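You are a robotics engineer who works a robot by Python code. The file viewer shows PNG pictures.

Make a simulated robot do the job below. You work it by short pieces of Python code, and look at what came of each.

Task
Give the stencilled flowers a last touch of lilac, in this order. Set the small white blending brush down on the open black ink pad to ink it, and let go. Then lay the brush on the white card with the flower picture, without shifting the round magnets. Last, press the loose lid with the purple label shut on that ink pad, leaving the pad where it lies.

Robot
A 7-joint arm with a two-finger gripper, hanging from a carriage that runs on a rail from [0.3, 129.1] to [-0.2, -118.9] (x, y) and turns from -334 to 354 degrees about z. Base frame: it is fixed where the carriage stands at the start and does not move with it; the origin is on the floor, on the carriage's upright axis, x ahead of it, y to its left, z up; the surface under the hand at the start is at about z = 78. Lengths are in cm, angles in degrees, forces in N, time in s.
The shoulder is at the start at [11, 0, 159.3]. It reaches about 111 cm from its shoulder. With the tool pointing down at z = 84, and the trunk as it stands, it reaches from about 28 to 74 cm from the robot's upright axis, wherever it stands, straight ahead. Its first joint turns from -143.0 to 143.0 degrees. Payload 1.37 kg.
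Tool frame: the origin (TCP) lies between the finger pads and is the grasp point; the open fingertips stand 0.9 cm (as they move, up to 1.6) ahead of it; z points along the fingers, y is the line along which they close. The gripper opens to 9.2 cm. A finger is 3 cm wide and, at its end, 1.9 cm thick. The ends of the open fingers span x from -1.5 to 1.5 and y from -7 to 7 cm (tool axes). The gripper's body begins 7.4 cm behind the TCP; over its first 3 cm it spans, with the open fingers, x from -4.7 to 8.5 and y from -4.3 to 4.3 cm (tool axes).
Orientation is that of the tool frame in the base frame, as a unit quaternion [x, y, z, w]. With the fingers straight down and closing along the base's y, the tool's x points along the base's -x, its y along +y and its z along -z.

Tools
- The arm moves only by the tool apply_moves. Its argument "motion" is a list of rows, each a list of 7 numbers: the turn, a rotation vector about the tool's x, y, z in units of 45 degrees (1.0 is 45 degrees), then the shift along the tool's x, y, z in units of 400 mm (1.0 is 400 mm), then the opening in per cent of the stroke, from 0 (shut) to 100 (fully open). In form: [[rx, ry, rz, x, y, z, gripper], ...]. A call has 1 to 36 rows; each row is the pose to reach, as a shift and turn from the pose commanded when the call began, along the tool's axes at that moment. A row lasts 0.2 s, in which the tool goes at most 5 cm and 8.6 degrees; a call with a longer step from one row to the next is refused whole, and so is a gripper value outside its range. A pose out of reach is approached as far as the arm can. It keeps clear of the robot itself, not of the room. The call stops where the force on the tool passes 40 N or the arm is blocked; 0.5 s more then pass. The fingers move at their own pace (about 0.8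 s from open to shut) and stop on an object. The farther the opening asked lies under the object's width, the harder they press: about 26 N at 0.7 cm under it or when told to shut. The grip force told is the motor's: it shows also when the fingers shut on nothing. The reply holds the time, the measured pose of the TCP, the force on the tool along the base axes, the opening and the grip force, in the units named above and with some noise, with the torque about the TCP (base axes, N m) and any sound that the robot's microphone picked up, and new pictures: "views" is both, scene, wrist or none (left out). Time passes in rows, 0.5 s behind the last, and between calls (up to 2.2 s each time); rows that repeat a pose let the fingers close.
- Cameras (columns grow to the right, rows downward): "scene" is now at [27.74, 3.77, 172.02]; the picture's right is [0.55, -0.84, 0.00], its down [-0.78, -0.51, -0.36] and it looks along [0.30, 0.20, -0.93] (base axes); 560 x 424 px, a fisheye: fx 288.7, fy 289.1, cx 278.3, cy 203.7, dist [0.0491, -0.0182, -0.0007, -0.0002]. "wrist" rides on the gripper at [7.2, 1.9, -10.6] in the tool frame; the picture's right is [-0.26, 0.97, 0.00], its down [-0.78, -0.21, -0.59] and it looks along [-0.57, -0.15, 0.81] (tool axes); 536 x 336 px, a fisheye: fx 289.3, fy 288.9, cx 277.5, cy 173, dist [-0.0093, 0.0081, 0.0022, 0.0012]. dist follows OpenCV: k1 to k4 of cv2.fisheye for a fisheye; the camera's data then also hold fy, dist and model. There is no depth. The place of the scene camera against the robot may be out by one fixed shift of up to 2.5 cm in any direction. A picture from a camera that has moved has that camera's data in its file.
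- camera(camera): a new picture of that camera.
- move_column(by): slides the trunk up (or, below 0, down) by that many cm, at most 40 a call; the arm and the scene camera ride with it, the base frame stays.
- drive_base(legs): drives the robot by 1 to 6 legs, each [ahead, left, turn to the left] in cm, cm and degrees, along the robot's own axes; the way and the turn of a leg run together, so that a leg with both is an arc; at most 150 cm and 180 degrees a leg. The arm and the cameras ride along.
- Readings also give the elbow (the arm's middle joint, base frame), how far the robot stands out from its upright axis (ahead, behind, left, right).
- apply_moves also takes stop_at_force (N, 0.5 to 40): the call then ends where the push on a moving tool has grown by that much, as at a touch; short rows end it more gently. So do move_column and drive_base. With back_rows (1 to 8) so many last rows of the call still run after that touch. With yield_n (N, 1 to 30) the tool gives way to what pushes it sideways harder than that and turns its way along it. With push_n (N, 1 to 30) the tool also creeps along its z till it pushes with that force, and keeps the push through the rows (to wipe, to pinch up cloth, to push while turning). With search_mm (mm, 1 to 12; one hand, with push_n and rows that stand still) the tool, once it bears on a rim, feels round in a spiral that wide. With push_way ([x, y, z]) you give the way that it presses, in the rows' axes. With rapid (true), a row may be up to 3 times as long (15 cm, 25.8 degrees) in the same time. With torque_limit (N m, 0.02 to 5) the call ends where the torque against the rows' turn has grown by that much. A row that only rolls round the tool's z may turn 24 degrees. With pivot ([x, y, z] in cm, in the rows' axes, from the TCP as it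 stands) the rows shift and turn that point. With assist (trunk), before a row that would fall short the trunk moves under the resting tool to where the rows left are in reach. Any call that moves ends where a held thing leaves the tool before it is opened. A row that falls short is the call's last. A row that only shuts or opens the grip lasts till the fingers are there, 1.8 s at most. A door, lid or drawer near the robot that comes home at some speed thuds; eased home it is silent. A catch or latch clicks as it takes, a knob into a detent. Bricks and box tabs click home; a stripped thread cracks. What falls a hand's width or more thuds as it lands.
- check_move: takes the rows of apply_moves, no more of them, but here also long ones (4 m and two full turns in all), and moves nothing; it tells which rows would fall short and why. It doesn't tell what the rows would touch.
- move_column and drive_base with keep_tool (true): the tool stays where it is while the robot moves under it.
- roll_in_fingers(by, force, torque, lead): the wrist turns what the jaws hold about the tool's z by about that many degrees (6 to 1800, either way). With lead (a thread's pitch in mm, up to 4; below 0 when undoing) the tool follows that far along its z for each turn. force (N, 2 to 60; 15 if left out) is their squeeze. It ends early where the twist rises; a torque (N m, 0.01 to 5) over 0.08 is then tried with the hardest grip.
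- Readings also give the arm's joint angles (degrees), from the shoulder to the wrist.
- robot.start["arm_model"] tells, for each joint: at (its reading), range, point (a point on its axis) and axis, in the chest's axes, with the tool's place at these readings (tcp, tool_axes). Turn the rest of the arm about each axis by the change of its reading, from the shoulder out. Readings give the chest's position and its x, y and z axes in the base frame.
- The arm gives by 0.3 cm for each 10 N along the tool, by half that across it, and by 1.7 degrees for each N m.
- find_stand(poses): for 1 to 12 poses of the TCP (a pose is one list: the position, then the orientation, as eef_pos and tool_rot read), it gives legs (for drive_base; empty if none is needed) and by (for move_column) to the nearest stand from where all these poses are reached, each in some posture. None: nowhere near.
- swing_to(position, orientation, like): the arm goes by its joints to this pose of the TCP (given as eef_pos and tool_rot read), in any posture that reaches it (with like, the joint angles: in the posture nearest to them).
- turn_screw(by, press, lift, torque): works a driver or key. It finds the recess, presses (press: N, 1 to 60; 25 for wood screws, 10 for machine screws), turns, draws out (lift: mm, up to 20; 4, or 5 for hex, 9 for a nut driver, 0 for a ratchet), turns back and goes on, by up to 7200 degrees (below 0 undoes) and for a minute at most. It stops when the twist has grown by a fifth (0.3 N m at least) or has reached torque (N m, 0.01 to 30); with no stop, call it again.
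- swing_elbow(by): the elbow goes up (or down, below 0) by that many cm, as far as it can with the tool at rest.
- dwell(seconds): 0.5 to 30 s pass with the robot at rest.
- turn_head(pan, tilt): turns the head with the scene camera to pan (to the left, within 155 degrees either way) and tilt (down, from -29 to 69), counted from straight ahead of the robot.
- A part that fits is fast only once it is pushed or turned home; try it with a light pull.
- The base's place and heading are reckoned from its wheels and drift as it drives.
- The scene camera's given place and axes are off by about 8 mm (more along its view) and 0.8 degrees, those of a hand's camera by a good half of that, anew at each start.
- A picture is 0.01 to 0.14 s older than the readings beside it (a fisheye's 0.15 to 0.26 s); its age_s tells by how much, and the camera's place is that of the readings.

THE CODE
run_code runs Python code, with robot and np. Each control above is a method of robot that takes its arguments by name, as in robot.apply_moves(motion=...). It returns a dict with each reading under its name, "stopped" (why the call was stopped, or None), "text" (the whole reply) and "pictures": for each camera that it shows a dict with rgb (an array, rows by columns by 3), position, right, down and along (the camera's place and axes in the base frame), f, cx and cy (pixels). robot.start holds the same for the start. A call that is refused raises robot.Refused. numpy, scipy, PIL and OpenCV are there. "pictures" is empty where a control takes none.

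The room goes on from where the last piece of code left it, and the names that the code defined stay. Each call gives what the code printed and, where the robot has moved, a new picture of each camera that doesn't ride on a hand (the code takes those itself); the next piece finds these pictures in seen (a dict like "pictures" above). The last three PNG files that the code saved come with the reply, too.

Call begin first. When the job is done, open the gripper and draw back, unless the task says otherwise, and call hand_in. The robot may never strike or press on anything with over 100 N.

Request:
begin()

```text
The code runs in /workdir/runs/start0.
clock: 0.0
eef_pos: [45.41, 48.57, 99.0]
tool_rot: [0.0, 1.0, 0.0, -0.001]
contact_force: [-0.3, 0.1, 0.2]
moment: [0.03, 0.0, 0.0]
width: 9.17
finger_force: 0.2
joint angles: [-18.9, 13.1, -28.7, 14.3, -43.2, -35.9, 47.7]
elbow: [30.3, 31.85, 123.96]
trunk travel left (down, up): [-42.5, 15.6]
robot x, y, heading: [-0.13, 0.16, -0.1]
stands out: [52.2, 14.0, 55.7, 10.0]
chest position: [0.01, -0.04, 150.82]
chest axes: [[1.0, 0.0, 0.0], [0.0, 1.0, 0.0], [0.0, 0.0, 1.0]]
head pan, tilt: [33.3, 68.8]
at 0 s; pictures: scene
```

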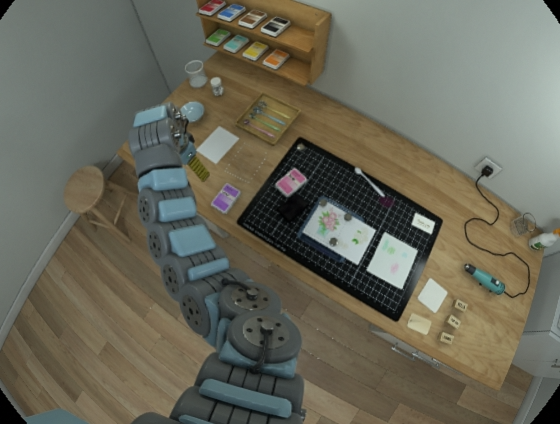

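```python
import numpy as np, cv2
from PIL import Image
s=robot.start
for k,v in s.items():
    if k!='pictures': print(k, v)
for k,p in s['pictures'].items():
    print(k,{a:b for a,b in p.items() if a!='rgb'})
im=s['pictures']['scene']['rgb']
Image.fromarray(im).crop((190,110,470,330)).resize((1400,1100),Image.LANCZOS).save('a.png')
r=robot.camera(camera='wrist')
print(r.keys())
p=r['pictures']['wrist']
print({a:b for a,b in p.items() if a!='rgb'})
Image.fromarray(p['rgb']).resize((1072,672),Image.LANCZOS).save('b.png')
```

```text
stopped None
text clock: 0.0
eef_pos: [45.41, 48.57, 99.0]
tool_rot: [0.0, 1.0, 0.0, -0.001]
contact_force: [-0.3, 0.1, 0.2]
moment: [0.03, 0.0, 0.0]
width: 9.17
finger_force: 0.2
joint angles: [-18.9, 13.1, -28.7, 14.3, -43.2, -35.9, 47.7]
elbow: [30.3, 31.85, 123.96]
trunk travel left (down, up): [-42.5, 15.6]
robot x, y, heading: [-0.13, 0.16, -0.1]
stands out: [52.2, 14.0, 55.7, 10.0]
chest position: [0.01, -0.04, 150.82]
chest axes: [[1.0, 0.0, 0.0], [0.0, 1.0, 0.0], [0.0, 0.0, 1.0]]
head pan, tilt: [33.3, 68.8]
clock 0.0
eef_pos [45.41, 48.57, 99.0]
tool_rot [0.0, 1.0, 0.0, -0.001]
contact_force [-0.3, 0.1, 0.2]
moment [0.03, 0.0, 0.0]
width 9.17
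finger_force 0.2
joint angles [-18.9, 13.1, -28.7, 14.3, -43.2, -35.9, 47.7]
elbow [30.3, 31.85, 123.96]
trunk travel left (down, up) [-42.5, 15.6]
robot x, y, heading [-0.13, 0.16, -0.1]
stands out [52.2, 14.0, 55.7, 10.0]
chest position [0.01, -0.04, 150.82]
chest axes [[1.0, 0.0, 0.0], [0.0, 1.0, 0.0], [0.0, 0.0, 1.0]]
head pan, tilt [33.3, 68.8]
arm_model {'at': [-18.92, 13.07, -28.71, 14.28, -43.24, -35.92, 47.7], 'range': [[-141.0, 141.0], [-24.0, 37.0], [-36.0, 36.0], [-17.0, 37.0], [-164.0, 164.0], [-39.0, 39.0], [-172.0, 172.0]], 'point': [[11.0, 0.0, 8.5], [15.3, 1.47, -12.76], [21.89, 7.19, -22.68], [30.1, 31.76, -26.81], [34.47, 36.55, -24.74], [45.44, 48.58, -30.54], [45.43, 48.58, -36.54]], 'axis': [[0.0, 0.0, -1.0], [0.9726, -2.838, 0.0], [-1.4662, -0.5025, -1.264], [2.7135, -1.3463, -2.6123], [0.6421, 0.7037, 0.3043], [2.2166, -2.0215, -0.002], [-0.0009, 0.0, -1.0]], 'slides': [False, False, False, False, False, False, False], 'tcp': [45.42, 48.58, -51.84], 'tool_axes': [[-1.0, 0.0012, 0.0009], [0.0012, 1.0, 0.0], [-0.0009, 0.0, -1.0]]}
scene {'position': array([ 27.74,   3.77, 172.02]), 'right': array([ 0.5493, -0.8356,  0.    ]), 'down': array([-0.7788, -0.512 , -0.3624]), 'along': array([ 0.3028,  0.199 , -0.932 ]), 'f': 288.7, 'cx': 278.3, 'cy': 203.7, 'fy': 289.1, 'dist': array([ 0.0491, -0.0182, -0.0007, -0.0002]), 'model': 'fisheye', 'age_s': 0.224}
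wrist {'position': array([ 38.05,  50.59, 109.62]), 'right': array([ 0.2636,  0.9647, -0.001 ]), 'down': array([ 0.7803, -0.2125,  0.5882]), 'along': array([ 0.5671, -0.1558, -0.8088]), 'f': 289.3, 'cx': 277.5, 'cy': 173.0, 'fy': 288.9, 'dist': array([-0.0093,  0.0081,  0.0022,  0.0012]), 'model': 'fisheye', 'age_s': 0.174}
dict_keys(['stopped', 'text', 'taken', 'pictures'])
{'position': array([ 38.05,  50.59, 109.62]), 'right': array([ 0.2636,  0.9647, -0.001 ]), 'down': array([ 0.7803, -0.2125,  0.5882]), 'along': array([ 0.5671, -0.1558, -0.8088]), 'f': 289.3, 'cx': 277.5, 'cy': 173.0, 'fy': 288.9, 'dist': array([-0.0093,  0.0081,  0.0022,  0.0012]), 'model': 'fisheye', 'age_s': 0.174}
at 0 s; pictures: a.png, b.png
```

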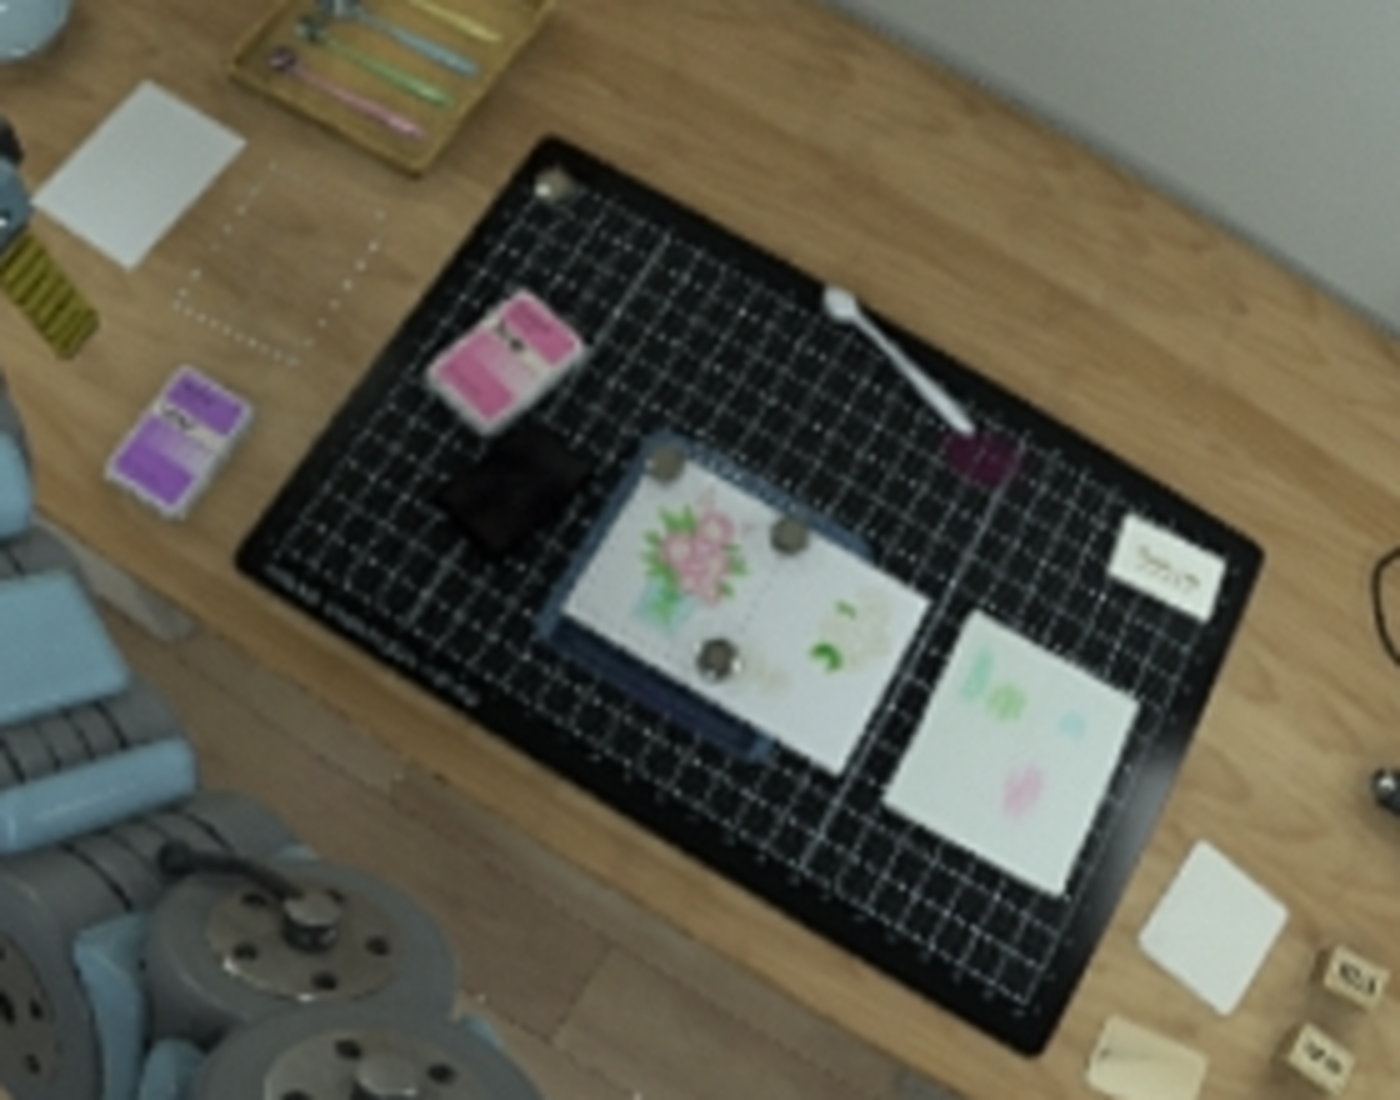

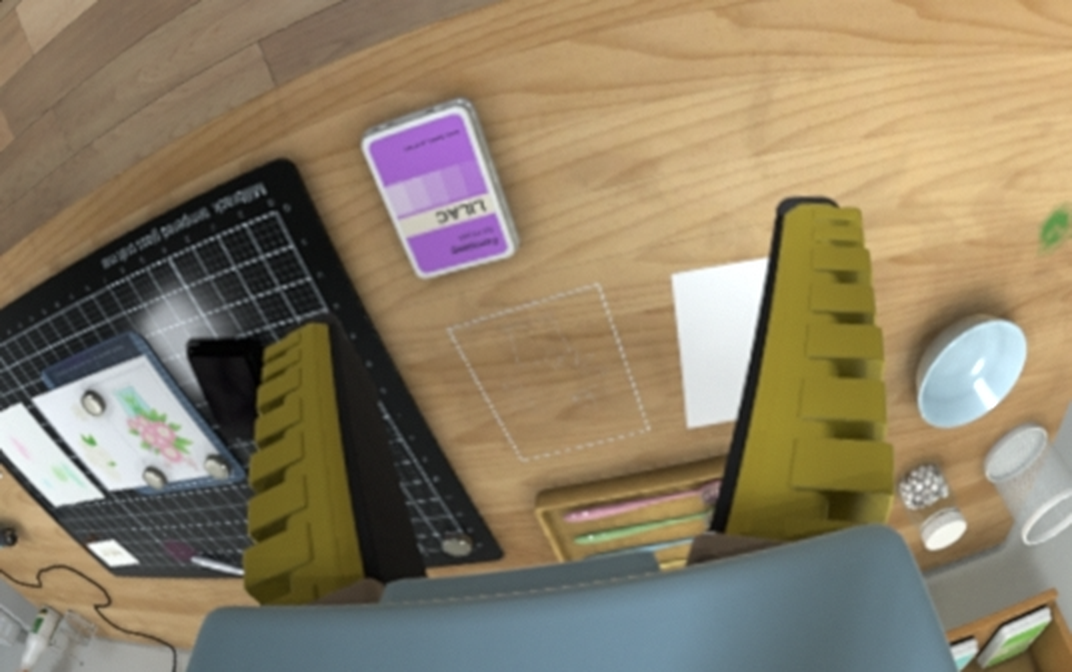

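```python
from scipy.spatial.transform import Rotation as R
def ray(p,u,v):
    K=np.array([[p['f'],0,p['cx']],[0,p['fy'],p['cy']],[0,0,1.]])
    x,y=(u-p['cx'])/p['f'],(v-p['cy'])/p['fy']
    td=np.hypot(x,y); k=p['dist']; t=td
    for i in range(30):
        f=t*(1+k[0]*t**2+k[1]*t**4+k[2]*t**6+k[3]*t**8)-td
        df=1+3*k[0]*t**2+5*k[1]*t**4+7*k[2]*t**6+9*k[3]*t**8
        t-=f/df
    s=np.sin(t)/td if td>1e-9 else 1
    d=x*s*np.array(p['right'])+y*s*np.array(p['down'])+np.cos(t)*np.array(p['along'])
    return d/np.linalg.norm(d)
def onz(p,u,v,z):
    d=ray(p,u,v); o=np.array(p['position']); return o+d*(z-o[2])/d[2]
def proj(p,P):
    P=np.asarray(P,float); d=P-np.array(p['position'])
    x=d@np.array(p['right']); y=d@np.array(p['down']); z=d@np.array(p['along'])
    r=np.hypot(x,y); t=np.arctan2(r,z); k=p['dist']
    td=t*(1+k[0]*t**2+k[1]*t**4+k[2]*t**6+k[3]*t**8)
    s=td/np.maximum(r,1e-9)
    return np.stack([p['cx']+p['f']*x*s,p['cy']+p['fy']*y*s],-1)
def ortho(p,x0,x1,y0,y1,z,ppc=30,grid=True,gain=1,gamma=1):
    # top-down view: up = +x, left = +y
    H=int((x1-x0)*ppc); W=int((y1-y0)*ppc)
    X=x1-(np.arange(H)+.5)/ppc; Y=y1-(np.arange(W)+.5)/ppc
    P=np.stack(np.broadcast_arrays(X[:,None],Y[None,:],z),-1).astype(float)
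    uv=proj(p,P).astype(np.float32)
    im=cv2.remap(p['rgb'],uv[...,0],uv[...,1],cv2.INTER_CUBIC)
    if gain!=1 or gamma!=1: im=np.clip(255*gain*(im/255.)**gamma,0,255).astype(np.uint8)
    im=np.ascontiguousarray(im)
    if grid:
        st=1 if ppc>=40 else (2 if ppc>=20 else 5)
        for x in range(int(np.ceil(x0/st))*st,int(x1)+1,st):
            r=int((x1-x)*ppc); cv2.line(im,(0,r),(10,r),(255,0,0),1); cv2.putText(im,str(x),(12,r+4),0,0.4,(255,60,0),1)
        for y in range(int(np.ceil(y0/st))*st,int(y1)+1,st):
            c=int((y1-y)*ppc); cv2.line(im,(c,0),(c,10),(255,0,0),1); cv2.putText(im,str(y),(c-8,22),0,0.4,(255,60,0),1)
        for x in range(int(np.ceil(x0/st))*st,int(x1)+1,st):
            for y in range(int(np.ceil(y0/st))*st,int(y1)+1,st):
                cv2.circle(im,(int((y1-y)*ppc),int((x1-x)*ppc)),1,(255,0,0),-1)
    return im
def save(im,name,s=1):
    I=Image.fromarray(im)
    if s!=1: I=I.resize((int(I.width*s),int(I.height*s)),Image.LANCZOS)
    I.save(name)
sc0=s['pictures']['scene']; w0=p
save(ortho(sc0,30,95,-40,60,78,14),'a.png')
save(ortho(w0,30,95,-10,70,78,14),'b.png')
for n,(u,v) in dict(brushhead=(358,171),brushend=(384,196),pad=(293,207),lid=(226,198),card=(340,232)).items(): print(n,onz(sc0,u,v,78.5))
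```

```text
brushhead [85.41269921  6.05101019 78.5       ]
brushend [81.86822745 -6.8914986  78.5       ]
pad [59.8971004  18.81199832 78.5       ]
lid [49.7694013  40.37897166 78.5       ]
card [61.03258209  0.54607518 78.5       ]
at 0 s; pictures: a.png, b.png
```

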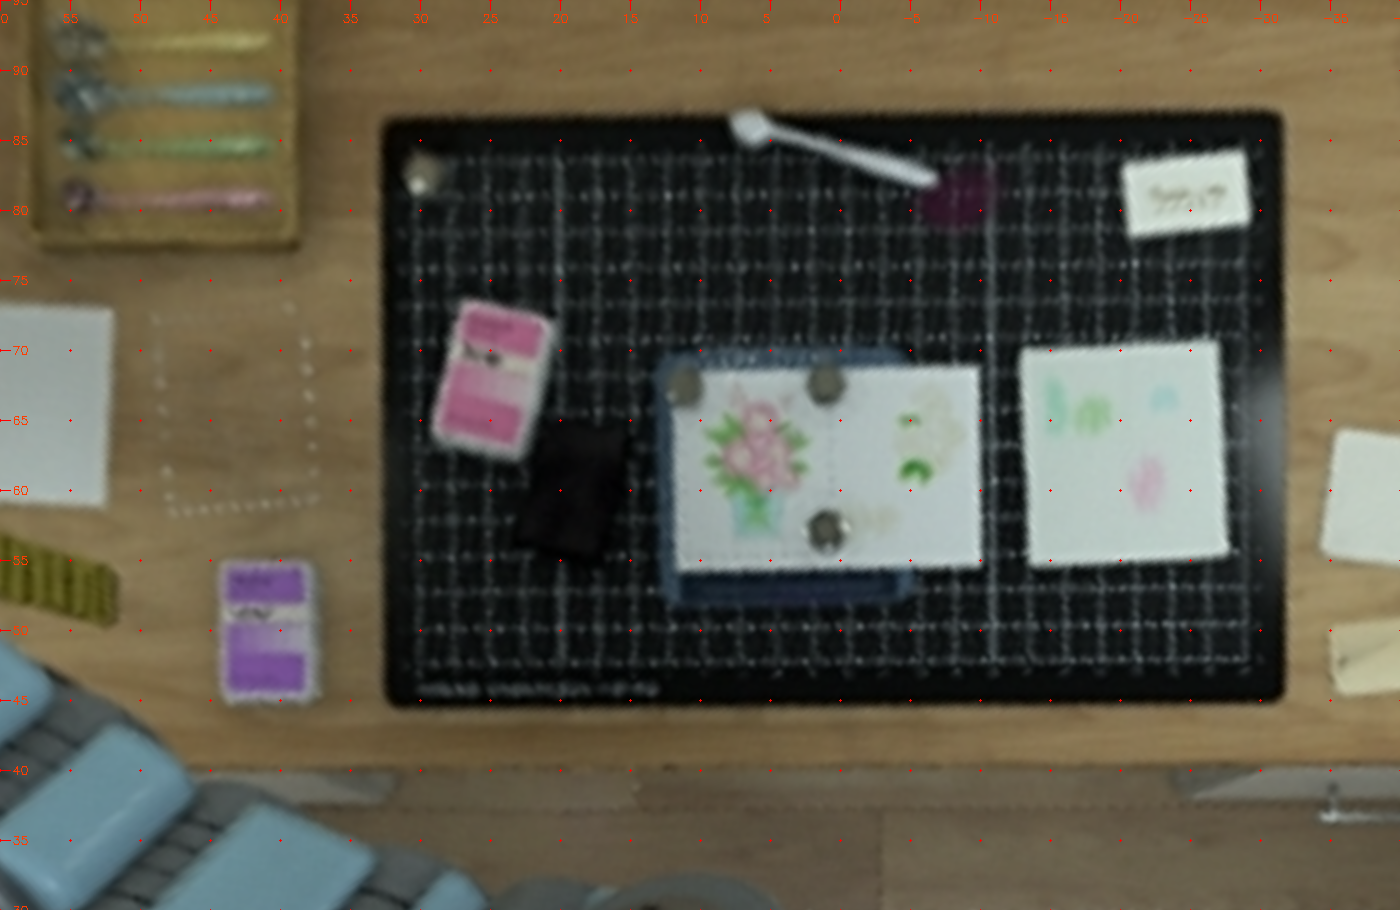

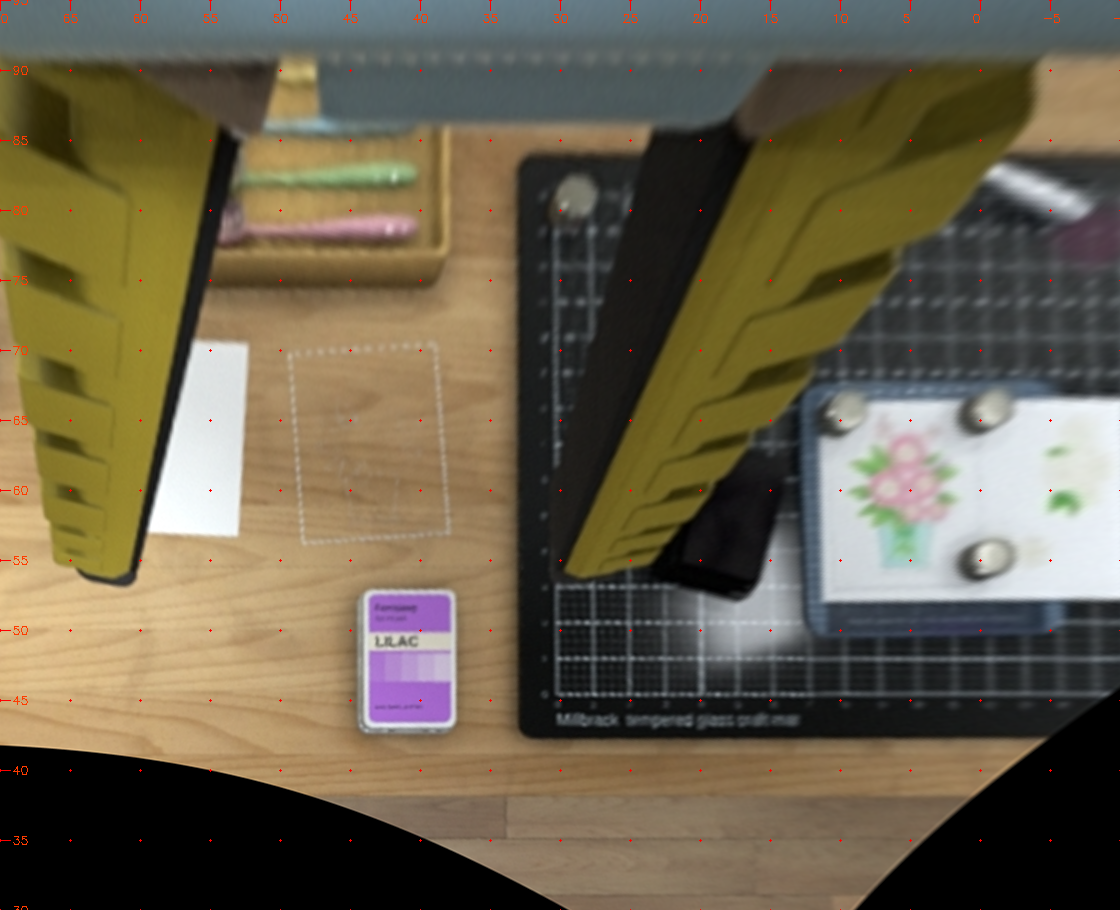

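```python
state={'pos':np.array(s['eef_pos'],float),'rot':R.from_quat(s['tool_rot']),'grip':100.,'last':s}
def Rdown(yaw,tilt=0,roll=0):
    # yaw 0: tool x along -x base, y along +y ; tilt about tool y
    return R.from_euler('z',yaw,degrees=True)*R.from_quat([0,1,0,0])*R.from_euler('y',tilt,degrees=True)*R.from_euler('x',roll,degrees=True)
def brief(r):
    print('t',r.get('clock'),'pos',r.get('eef_pos'),'rot',r.get('tool_rot'),'F',r.get('contact_force'),'M',r.get('moment'),'w',r.get('width'),'ff',r.get('finger_force'),'stop',r.get('stopped'))
    extra=[l for l in r['text'].split('\n') if not l.split(':')[0] in ('clock','eef_pos','tool_rot','contact_force','moment','width','finger_force','trunk travel left (down, up)','robot x, y, heading','stands out','chest position','chest axes','head pan, tilt','elbow')]
    print('   ',' | '.join(extra))
def sync(r):
    state['pos']=np.array(r['eef_pos'],float); state['rot']=R.from_quat(r['tool_rot']); state['last']=r
def rows_to(pos,rot,grip=None,step=3.,dstep=7.,p0=None,r0=None,n=None):
    p0=state['pos'] if p0 is None else p0; r0=state['rot'] if r0 is None else r0
    g=state['grip'] if grip is None else grip
    d=r0.inv().apply(np.array(pos,float)-p0); rv=(r0.inv()*rot).as_rotvec(degrees=True)
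    if n is None: n=max(1,int(np.ceil(max(np.linalg.norm(d)/step,np.linalg.norm(rv)/dstep))))
    return [list(map(float,list(rv*(i+1)/n/45)+list(d*(i+1)/n/40)+[g])) for i in range(n)]
def go(pos=None,rot=None,grip=None,step=3.,dstep=7.,hold=0,quiet=False,**kw):
    pos=state['pos'].copy() if pos is None else np.array(pos,float); rot=state['rot'] if rot is None else rot
    rows=rows_to(pos,rot,grip,step,dstep)
    if len(rows)+hold>36: rows=rows_to(pos,rot,grip,n=36-hold)
    rows+= [rows[-1]]*hold
    r=robot.apply_moves(motion=rows,**kw)
    if grip is not None: state['grip']=grip
    state['last']=r
    if r['stopped'] or np.linalg.norm(np.array(r['eef_pos'])-pos)>0.6 or 'push_n' in kw or 'yield_n' in kw: sync(r)
    else: state['pos']=pos; state['rot']=rot
    if not quiet: brief(r)
    return r
def pose(p,rot): return list(map(float,p))+list(map(float,rot.as_quat()))
for yaw in (75,-105):
    print(yaw, robot.find_stand(poses=[pose([82,0,79],Rdown(yaw)),pose([82,0,92],Rdown(yaw))])['text'])
print(robot.find_stand(poses=[pose([82,0,79],Rdown(75)),pose([82,0,92],Rdown(75)),pose([57,18,80],Rdown(-15)),pose([57,0,80],Rdown(75)),pose([48,40,80],Rdown(0))])['text'])
print(robot.check_move(motion=rows_to([52,18,99],Rdown(0)))['text'])
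```

```text
75 legs: []
by: -40.0
-105 legs: []
by: -40.0
legs: None
by: None
every row is in reach
at 0 s; pictures: scene
```

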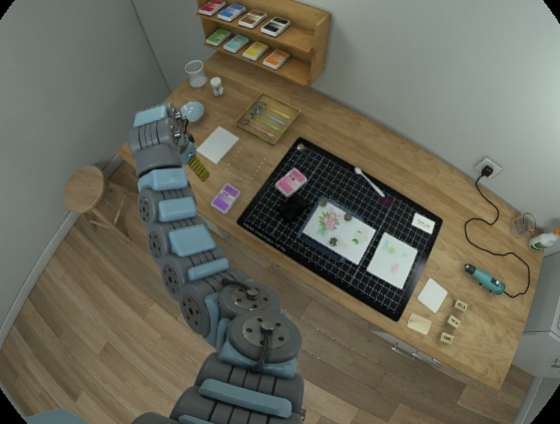

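```python
r=go([56,20,97],Rdown(0),views='both')
w1=r['pictures']['wrist']
save(w1['rgb'],'a.png',2)
save(ortho(w1,45,75,0,35,79,35,gamma=0.6),'b.png')
for P,yaw,tilt in [([82,0,79],75,0),([82,0,79],-105,0),([80,0,79],75,0),([78,0,90],75,0),([75,0,90],0,0),([57,18,80],-15,0),([57,18,80],-105,0),([57,18,80],75,0),([57,18,80],165,0),([59,0,80],75,0),([48,40,80],0,0)]:
    print(P,yaw,robot.find_stand(poses=[pose(P,Rdown(yaw,tilt))])['text'].replace('\n',' '))
```

```text
t 2.7 pos [56.09, 20.06, 97.01] rot [0.0, 1.0, 0.001, -0.001] F [-0.9, 0.5, 0.5] M [-0.04, -0.01, 0.0] w 9.17 ff 0.1 stop None
    joint angles: [-2.7, 6.5, -29.2, 24.1, -60.4, -37.6, -3.0] | joints allow a turn about the tool's z of: [170.0, -170.0]
[82, 0, 79] 75 legs: [] by: -40.0
[82, 0, 79] -105 legs: [] by: -40.0
[80, 0, 79] 75 legs: [] by: -40.0
[78, 0, 90] 75 legs: [] by: -30.0
[75, 0, 90] 0 legs: [] by: -20.0
[57, 18, 80] -15 legs: [] by: -10.0
[57, 18, 80] -105 legs: [] by: -10.0
[57, 18, 80] 75 legs: [] by: -10.0
[57, 18, 80] 165 legs: [] by: -10.0
[59, 0, 80] 75 legs: [] by: -10.0
[48, 40, 80] 0 legs: [] by: -20.0
at 3 s; pictures: scene, a.png, b.png
```

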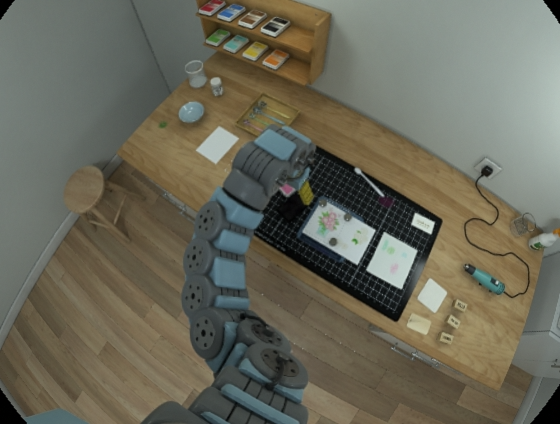

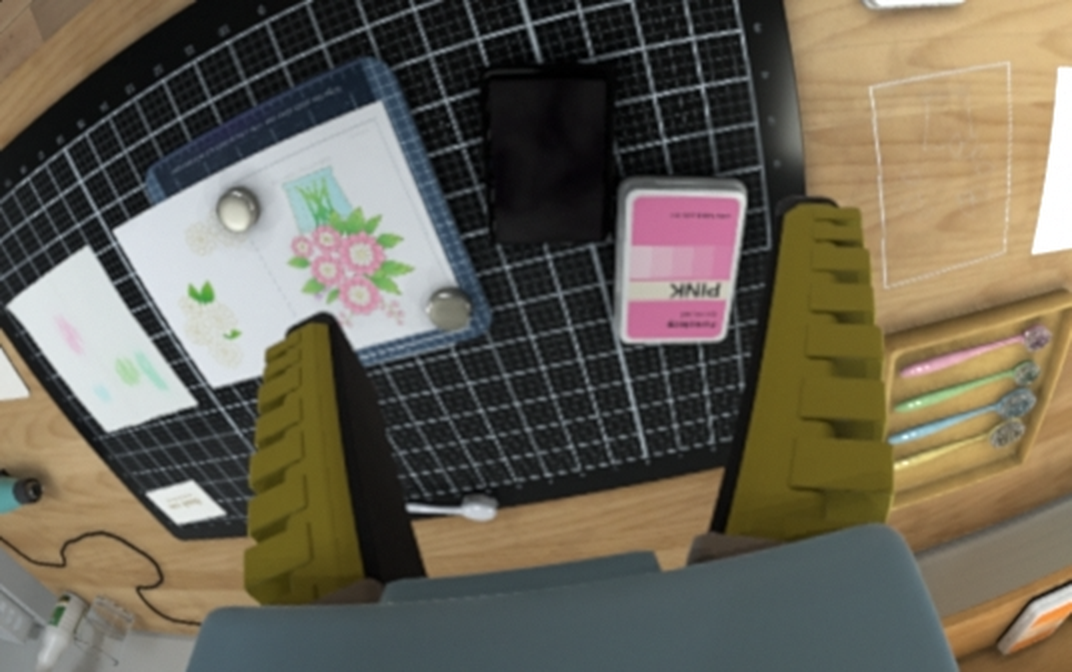

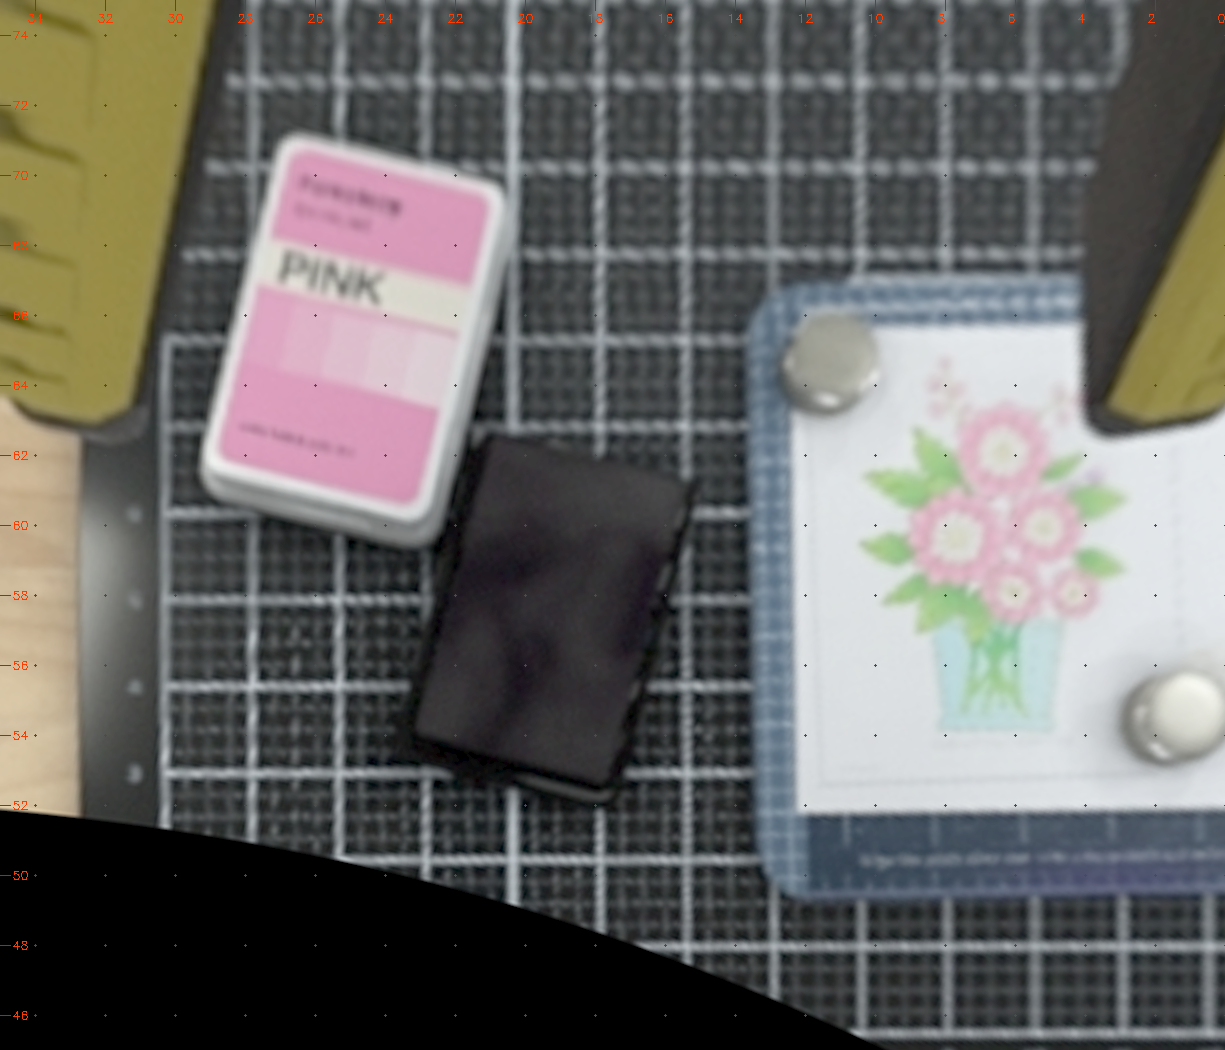

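```python
am=s['arm_model']
AT=np.array(am['at']); PT=np.array(am['point']); AX=np.array(am['axis']); RG=np.array(am['range'])
def fk(q,chest=np.array([0,0,150.82])):
    Rm=np.eye(3); t=np.zeros(3); pts=[]
    for i in range(7):
        pts.append(Rm@PT[i]+t+chest)
        Ri=R.from_rotvec(AX[i]*np.radians(q[i]-AT[i])).as_matrix()
        ti=PT[i]-Ri@PT[i]
        t=Rm@ti+t; Rm=Rm@Ri
    return Rm@np.array(am['tcp'])+t+chest, Rm@np.array(am['tool_axes']).T, np.array(pts)
print(fk(r['joint angles'],np.array(r['chest position'])), r['elbow'], r['chest position'])
print(r['text'])
```

```text
(array([54.92004256, 23.84480261, 94.15226709]), array([[-9.99996962e-01,  2.79565341e-03, -7.13835872e-04],
       [ 2.79403096e-03,  9.99994251e-01,  2.26434080e-03],
       [ 7.20162080e-04,  2.26341761e-03, -9.99997587e-01]]), array([[ 1.10100000e+01, -3.00000000e-02,  1.59360000e+02],
       [ 1.55494535e+01,  1.80385407e-01,  1.38100000e+02],
       [ 1.96595736e+01,  3.65222849e+00,  1.26033264e+02],
       [ 3.19653824e+01,  2.50580546e+01,  1.17173040e+02],
       [ 3.82330833e+01,  2.47071444e+01,  1.19803379e+02],
       [ 5.49343851e+01,  2.37930139e+01,  1.15452209e+02],
       [ 5.49271943e+01,  2.38101642e+01,  1.09452229e+02]])) [33.45, 21.24, 120.3] [0.01, -0.03, 150.86]
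clock: 2.7
eef_pos: [56.09, 20.06, 97.01]
tool_rot: [0.0, 1.0, 0.001, -0.001]
contact_force: [-0.9, 0.5, 0.5]
moment: [-0.04, -0.01, 0.0]
width: 9.17
finger_force: 0.1
joint angles: [-2.7, 6.5, -29.2, 24.1, -60.4, -37.6, -3.0]
elbow: [33.45, 21.24, 120.3]
joints allow a turn about the tool's z of: [170.0, -170.0]
trunk travel left (down, up): [-42.5, 15.6]
robot x, y, heading: [-0.13, 0.16, -0.1]
stands out: [61.7, 14.0, 28.7, 10.0]
chest position: [0.01, -0.03, 150.86]
chest axes: [[1.0, 0.0001, -0.0001], [-0.0001, 1.0, 0.0001], [0.0001, -0.0001, 1.0]]
head pan, tilt: [33.3, 68.8]
at 3 s; pictures: none, as the robot has not moved
```

```python
r=go([62,12,99],Rdown(0))
r=robot.move_column(by=-20,keep_tool=True); print(r['text']); sync(r)
```

```text
t 4.0 pos [62.06, 11.91, 98.84] rot [0.0, 1.0, 0.0, -0.001] F [0.9, 0.1, 0.0] M [-0.02, -0.03, 0.02] w 9.17 ff 0.1 stop None
    joint angles: [9.6, 8.5, -27.9, 22.5, -55.7, -38.5, -9.5] | joints allow a turn about the tool's z of: [180.0, -160.0]
clock: 6.2
eef_pos: [62.02, 11.8, 99.01]
tool_rot: [0.0, 1.0, 0.0, 0.0]
contact_force: [-0.9, 0.2, 0.5]
moment: [0.03, -0.07, 0.0]
width: 9.17
finger_force: 0.0
joint angles: [10.0, 9.1, -30.7, 23.0, -62.4, -39.4, -11.9]
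elbow: [40.15, 16.65, 120.6]
out of reach, approached as far as the arm can: row 1
trunk travel left (down, up): [-39.1, 19.0]
robot x, y, heading: [-0.13, 0.16, -0.1]
stands out: [68.2, 14.0, 23.7, 10.0]
chest position: [0.1, -0.0, 147.39]
chest axes: [[1.0, 0.0, 0.0], [0.0, 1.0, 0.0], [0.0, 0.0, 1.0]]
head pan, tilt: [33.3, 68.8]
at 6 s; pictures: scene
```

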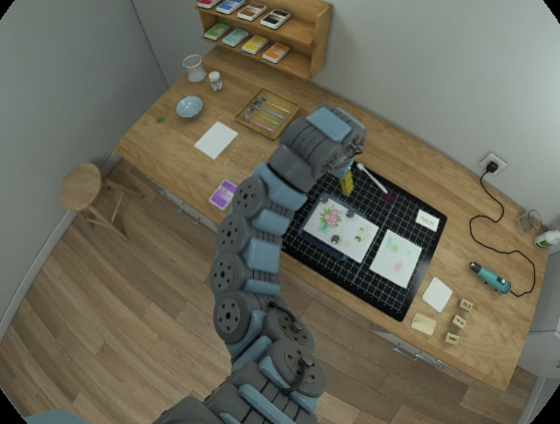

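```python
log=[]
for P in ([70,5,97],[75,2,97],[80,0,97],[83,0,97],[75,0,90],[78,0,90],[81,0,90],[81,0,85],[81,0,79]):
    print(P, robot.check_move(motion=rows_to(P,Rdown(0),step=4))['text'].replace('\n',' | '))
```

```text
[70, 5, 97] every row is in reach
[75, 2, 97] every row is in reach
[80, 0, 97] every row is in reach
[83, 0, 97] would fall short: row 7 (row 7: the arm can't take that pose from this posture; short by 2.1 cm and 0.0 degrees; the last pose is in reach with the trunk moved by -10.0 cm; with assist the robot looks for a place from which the rows are in reach)
[75, 0, 90] every row is in reach
[78, 0, 90] every row is in reach
[81, 0, 90] would fall short: row 7 (row 7: the arm can't take that pose from this posture; short by 2.5 cm and 0.0 degrees; the last pose is in reach with the trunk moved by -10.0 cm; with assist the robot looks for a place from which the rows are in reach)
[81, 0, 85] would fall short: row 6, 7 (row 6: the arm can't take that pose from this posture; short by 1.0 cm and 0.0 degrees; the last pose is in reach with the trunk moved by -15.0 cm; with assist the robot looks for a place from which the rows are in reach)
[81, 0, 79] would fall short: row 6, 7, 8 (row 6: the arm can't take that pose from this posture; short by 0.5 cm and 0.0 degrees; the last pose is in reach with the trunk moved by -20.0 cm; with assist the robot looks for a place from which the rows are in reach)
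at 6 s; pictures: scene
```

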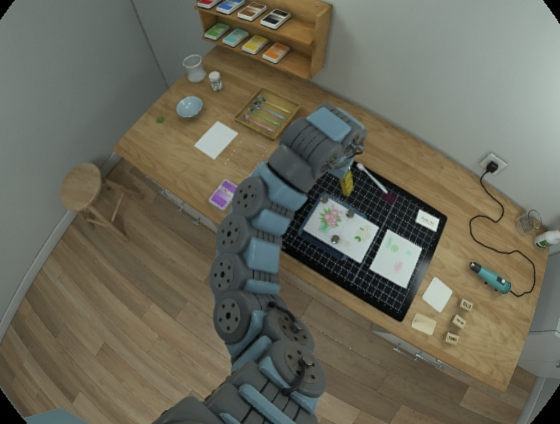

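```python
r=go([77,0,92],Rdown(0),views='wrist')
w2=r['pictures']['wrist']
save(w2['rgb'],'a.png',2)
save(ortho(w2,72,92,-12,12,79,50),'b.png')
r=robot.move_column(by=-18,keep_tool=True); print(r['text']); sync(r)
```

```text
t 8.0 pos [76.74, 0.19, 92.03] rot [0.0, 1.0, 0.0, -0.003] F [0.5, 0.9, -0.2] M [-0.06, 0.0, -0.02] w 9.17 ff 0.0 stop None
    joint angles: [24.2, 20.9, -16.1, 5.5, -14.0, -29.6, 5.5] | joints allow a turn about the tool's z of: [170.0, -180.0]
clock: 11.3
eef_pos: [76.96, 0.07, 92.04]
tool_rot: [0.001, 1.0, -0.001, 0.0]
contact_force: [0.2, -0.4, 0.5]
moment: [0.0, 0.02, 0.0]
width: 9.17
finger_force: 0.1
joint angles: [33.1, 22.2, -24.9, 11.3, -20.1, -39.4, 4.7]
elbow: [54.63, -1.54, 113.82]
trunk travel left (down, up): [-21.1, 37.0]
robot x, y, heading: [-0.13, 0.16, -0.1]
stands out: [82.6, 14.0, 12.1, 16.0]
chest position: [-0.0, -0.07, 129.63]
chest axes: [[1.0, 0.0, 0.0001], [0.0, 1.0, 0.0], [-0.0001, 0.0, 1.0]]
head pan, tilt: [33.3, 68.8]
at 11 s; pictures: scene, a.png, b.png
```

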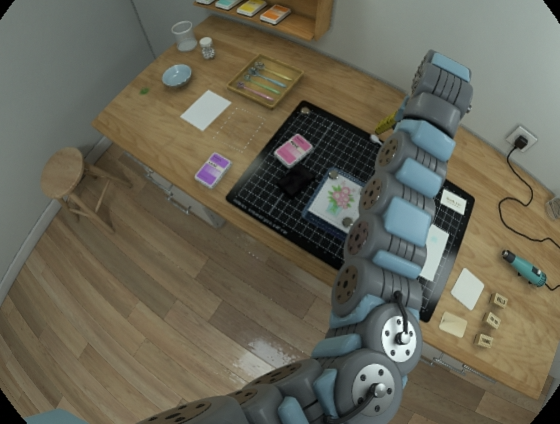

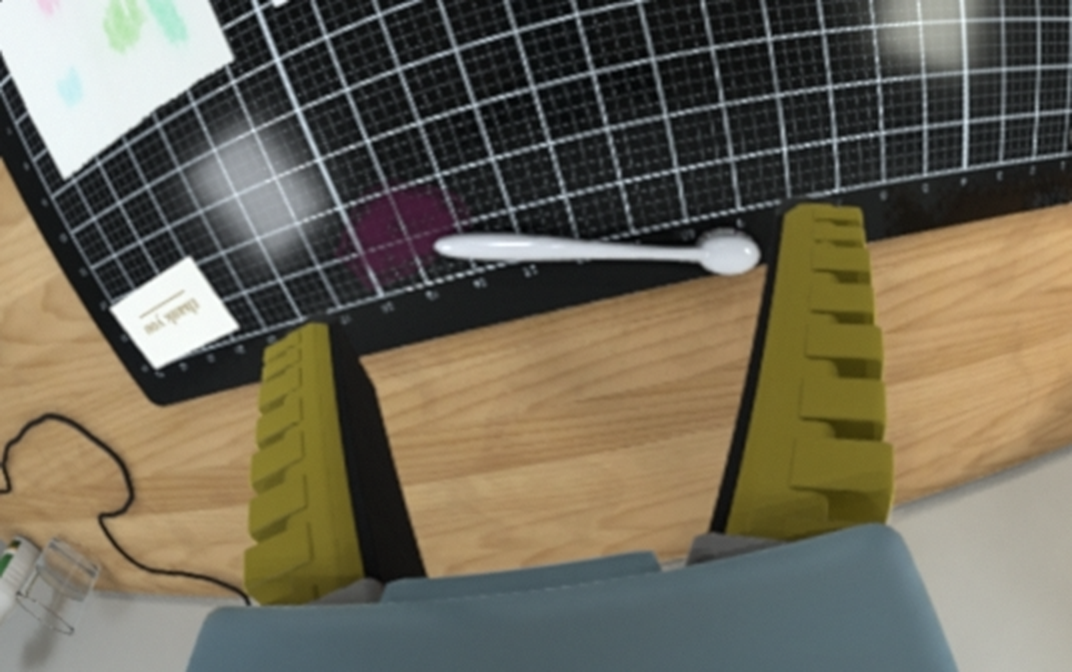

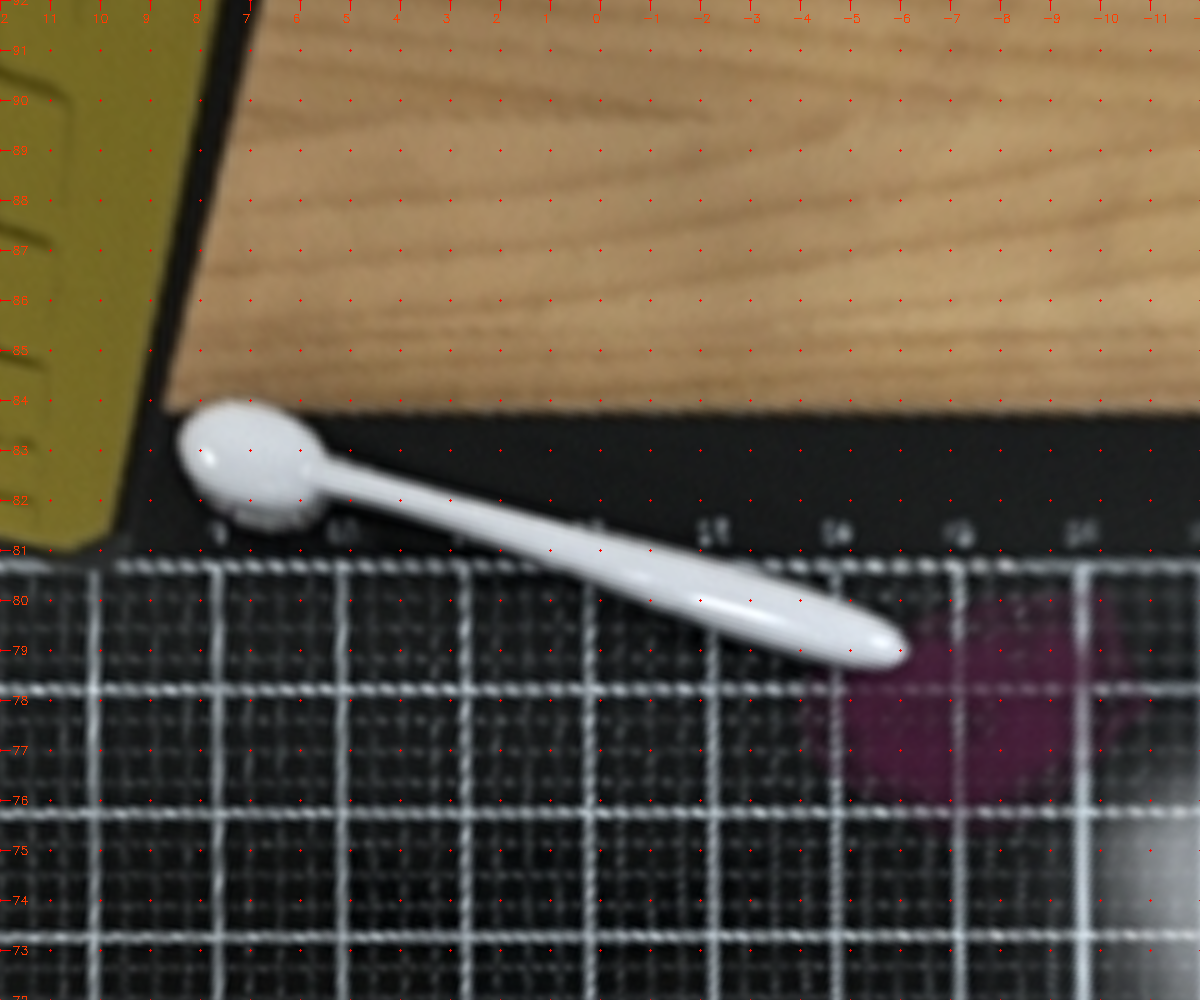

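```python
pics=[]
def snap(name=None,wait=0.5):
    rr=robot.dwell(seconds=wait)
    p=robot.camera(camera='wrist')['pictures']['wrist']; p=dict(p); p['eef']=np.array(rr['eef_pos']); p['rot']=rr['tool_rot']; p['w']=rr['width']
    pics.append(p)
    if name: save(p['rgb'],name,2)
    return p
p=snap()
print(robot.check_move(motion=rows_to([80,-2,88],Rdown(73),step=3))['text'])
r=go([80,-2,88],Rdown(73))
p=snap('a.png')
save(ortho(p,72,92,-12,12,79,50),'b.png')
print(robot.check_move(motion=rows_to([80,-2,79],Rdown(73),step=3))['text'])
```

```text
every row is in reach
t 14.5 pos [79.86, -1.91, 87.89] rot [-0.596, 0.803, 0.002, 0.0] F [-0.1, 0.3, -0.3] M [-0.01, -0.01, -0.05] w 9.17 ff 0.2 stop None
    joint angles: [33.4, 29.8, -21.5, 0.0, -0.3, -29.8, -63.6] | joints allow a turn about the tool's z of: [240.0, -100.0]
every row is in reach
at 15 s; pictures: scene, a.png, b.png
```

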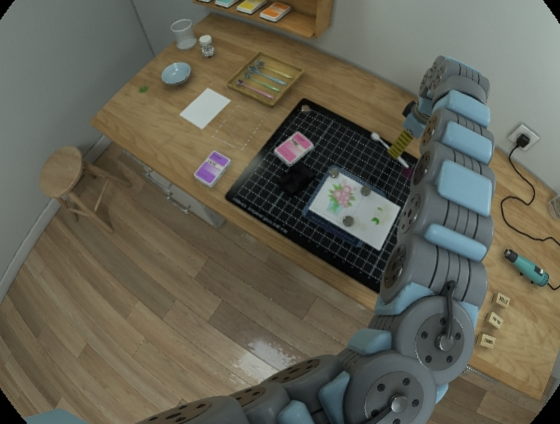

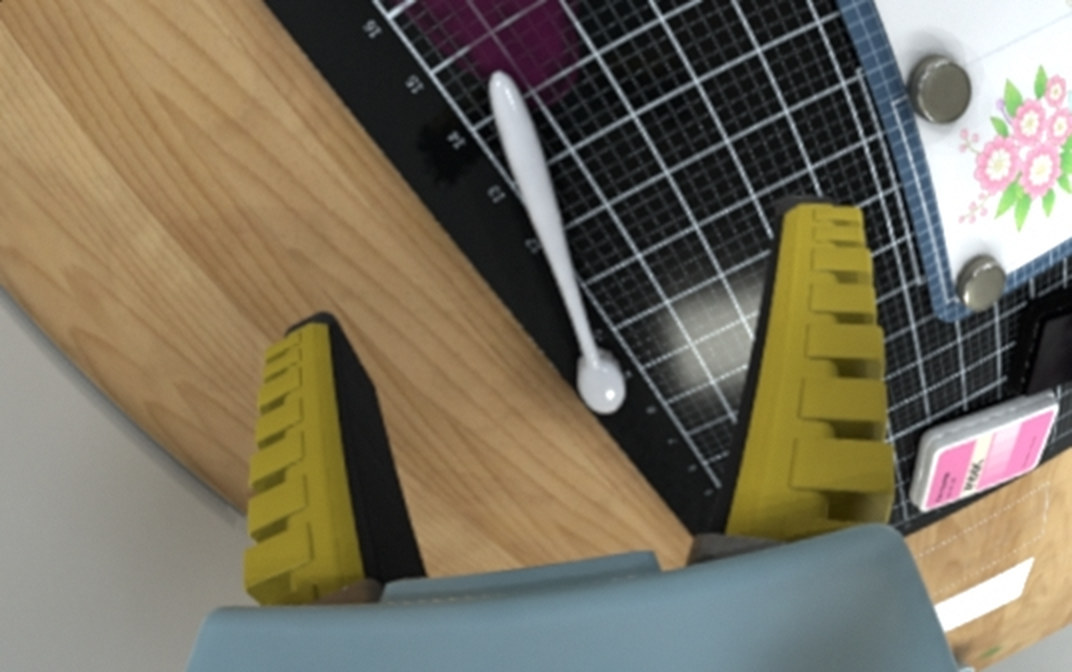

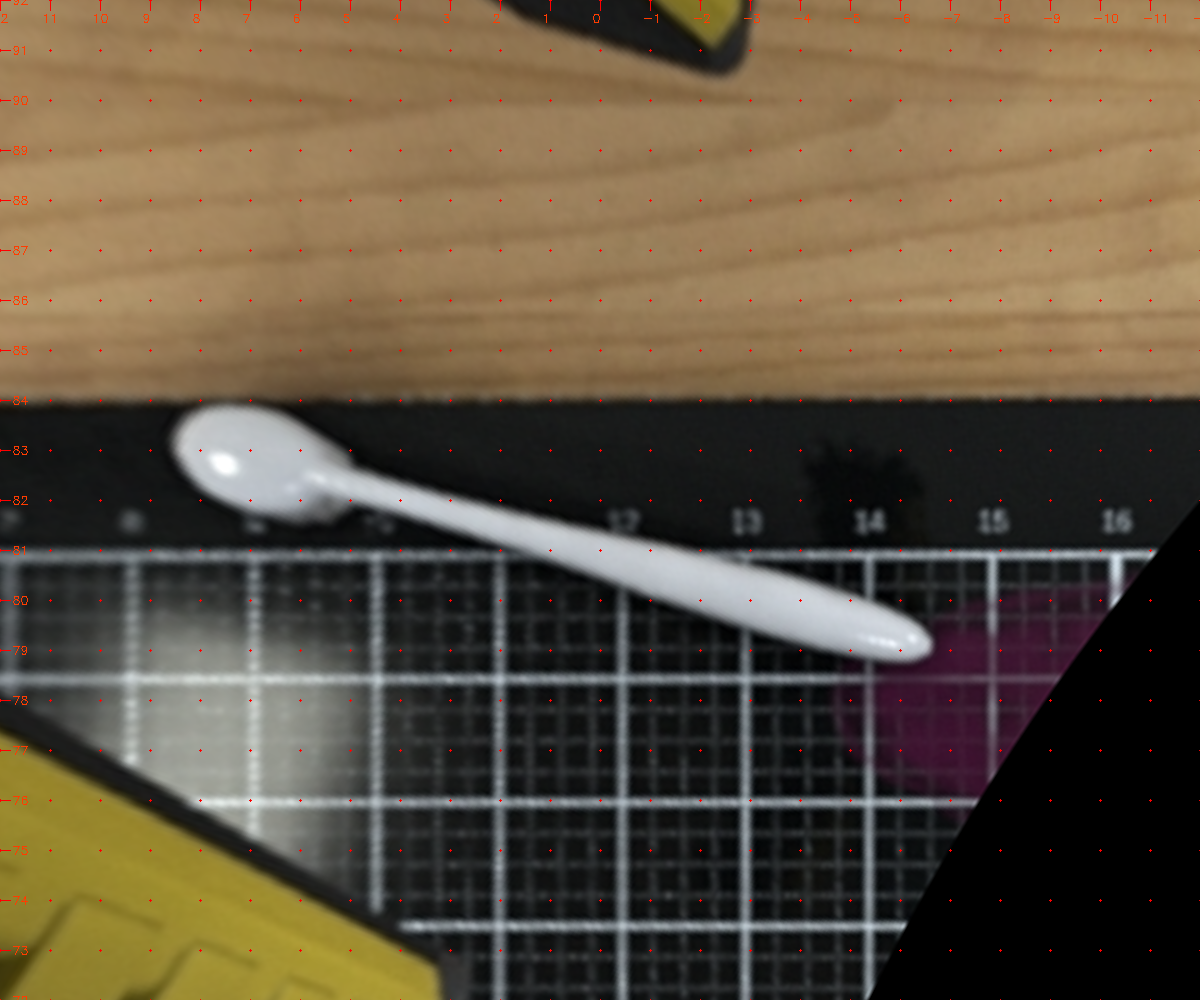

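```python
for P,yaw in [([77,6,88],120),([75,8,86],160),([76,4,86],73),([76,-2,86],0),([76,-4,88],-80),([75,6,86],-130)]:
    rows=rows_to(P,Rdown(yaw))
    t=robot.check_move(motion=rows)['text']
    if 'every row' not in t: print(P,yaw,t); continue
    r=go(P,Rdown(yaw)); p=snap()
ims=[np.hstack([pics[i]['rgb'],pics[i+1]['rgb']]) for i in range(0,len(pics)-1,2)]
save(np.vstack(ims),'a.png')
```

```text
t 16.8 pos [76.84, 5.94, 87.9] rot [0.866, -0.499, 0.0, -0.001] F [0.4, -0.7, 0.5] M [0.02, 0.0, -0.01] w 9.17 ff 0.0 stop None
    joint angles: [37.8, 30.4, -29.0, -0.7, 0.9, -29.2, -99.9] | joints allow a turn about the tool's z of: [280.0, -70.0]
t 18.8 pos [74.8, 8.06, 85.91] rot [0.985, -0.173, 0.001, 0.0] F [-0.5, -0.4, -0.3] M [-0.01, -0.01, -0.02] w 9.17 ff 0.0 stop None
    joint angles: [40.9, 30.3, -32.4, -1.7, 0.8, -27.9, -136.2] | joints allow a turn about the tool's z of: [310.0, -30.0]
t 22.4 pos [75.75, 4.01, 86.07] rot [-0.594, 0.804, -0.001, 0.002] F [0.0, -0.2, -0.5] M [0.0, -0.03, 0.0] w 9.17 ff 0.1 stop None
    joint angles: [41.0, 32.0, -30.6, -3.4, 5.3, -26.3, -54.0] | joints allow a turn about the tool's z of: [230.0, -110.0]
t 25.5 pos [75.9, -1.96, 85.96] rot [0.0, 1.0, 0.0, 0.001] F [-0.2, 0.8, 0.6] M [0.01, 0.0, 0.02] w 9.17 ff 0.0 stop None
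    joint angles: [45.8, 32.0, -30.3, -3.7, 5.4, -26.0, 13.5] | joints allow a turn about the tool's z of: [170.0, -180.0]
t 28.8 pos [75.95, -4.12, 87.92] rot [0.643, 0.766, -0.001, -0.002] F [-0.5, 0.7, 0.3] M [0.01, 0.03, -0.02] w 9.17 ff 0.0 stop None
    joint angles: [47.7, 31.2, -30.0, -2.9, 3.4, -26.8, 91.9] | joints allow a turn about the tool's z of: [80.0, -260.0]
t 31.3 pos [74.79, 5.98, 85.95] rot [0.907, 0.422, 0.0, -0.002] F [-0.1, -0.2, -0.1] M [0.05, 0.0, -0.01] w 9.17 ff 0.0 stop None
    joint angles: [36.7, 33.2, -29.7, -6.0, 8.9, -23.7, 149.5] | joints allow a turn about the tool's z of: [30.0, -320.0]
at 32 s; pictures: scene, a.png
```

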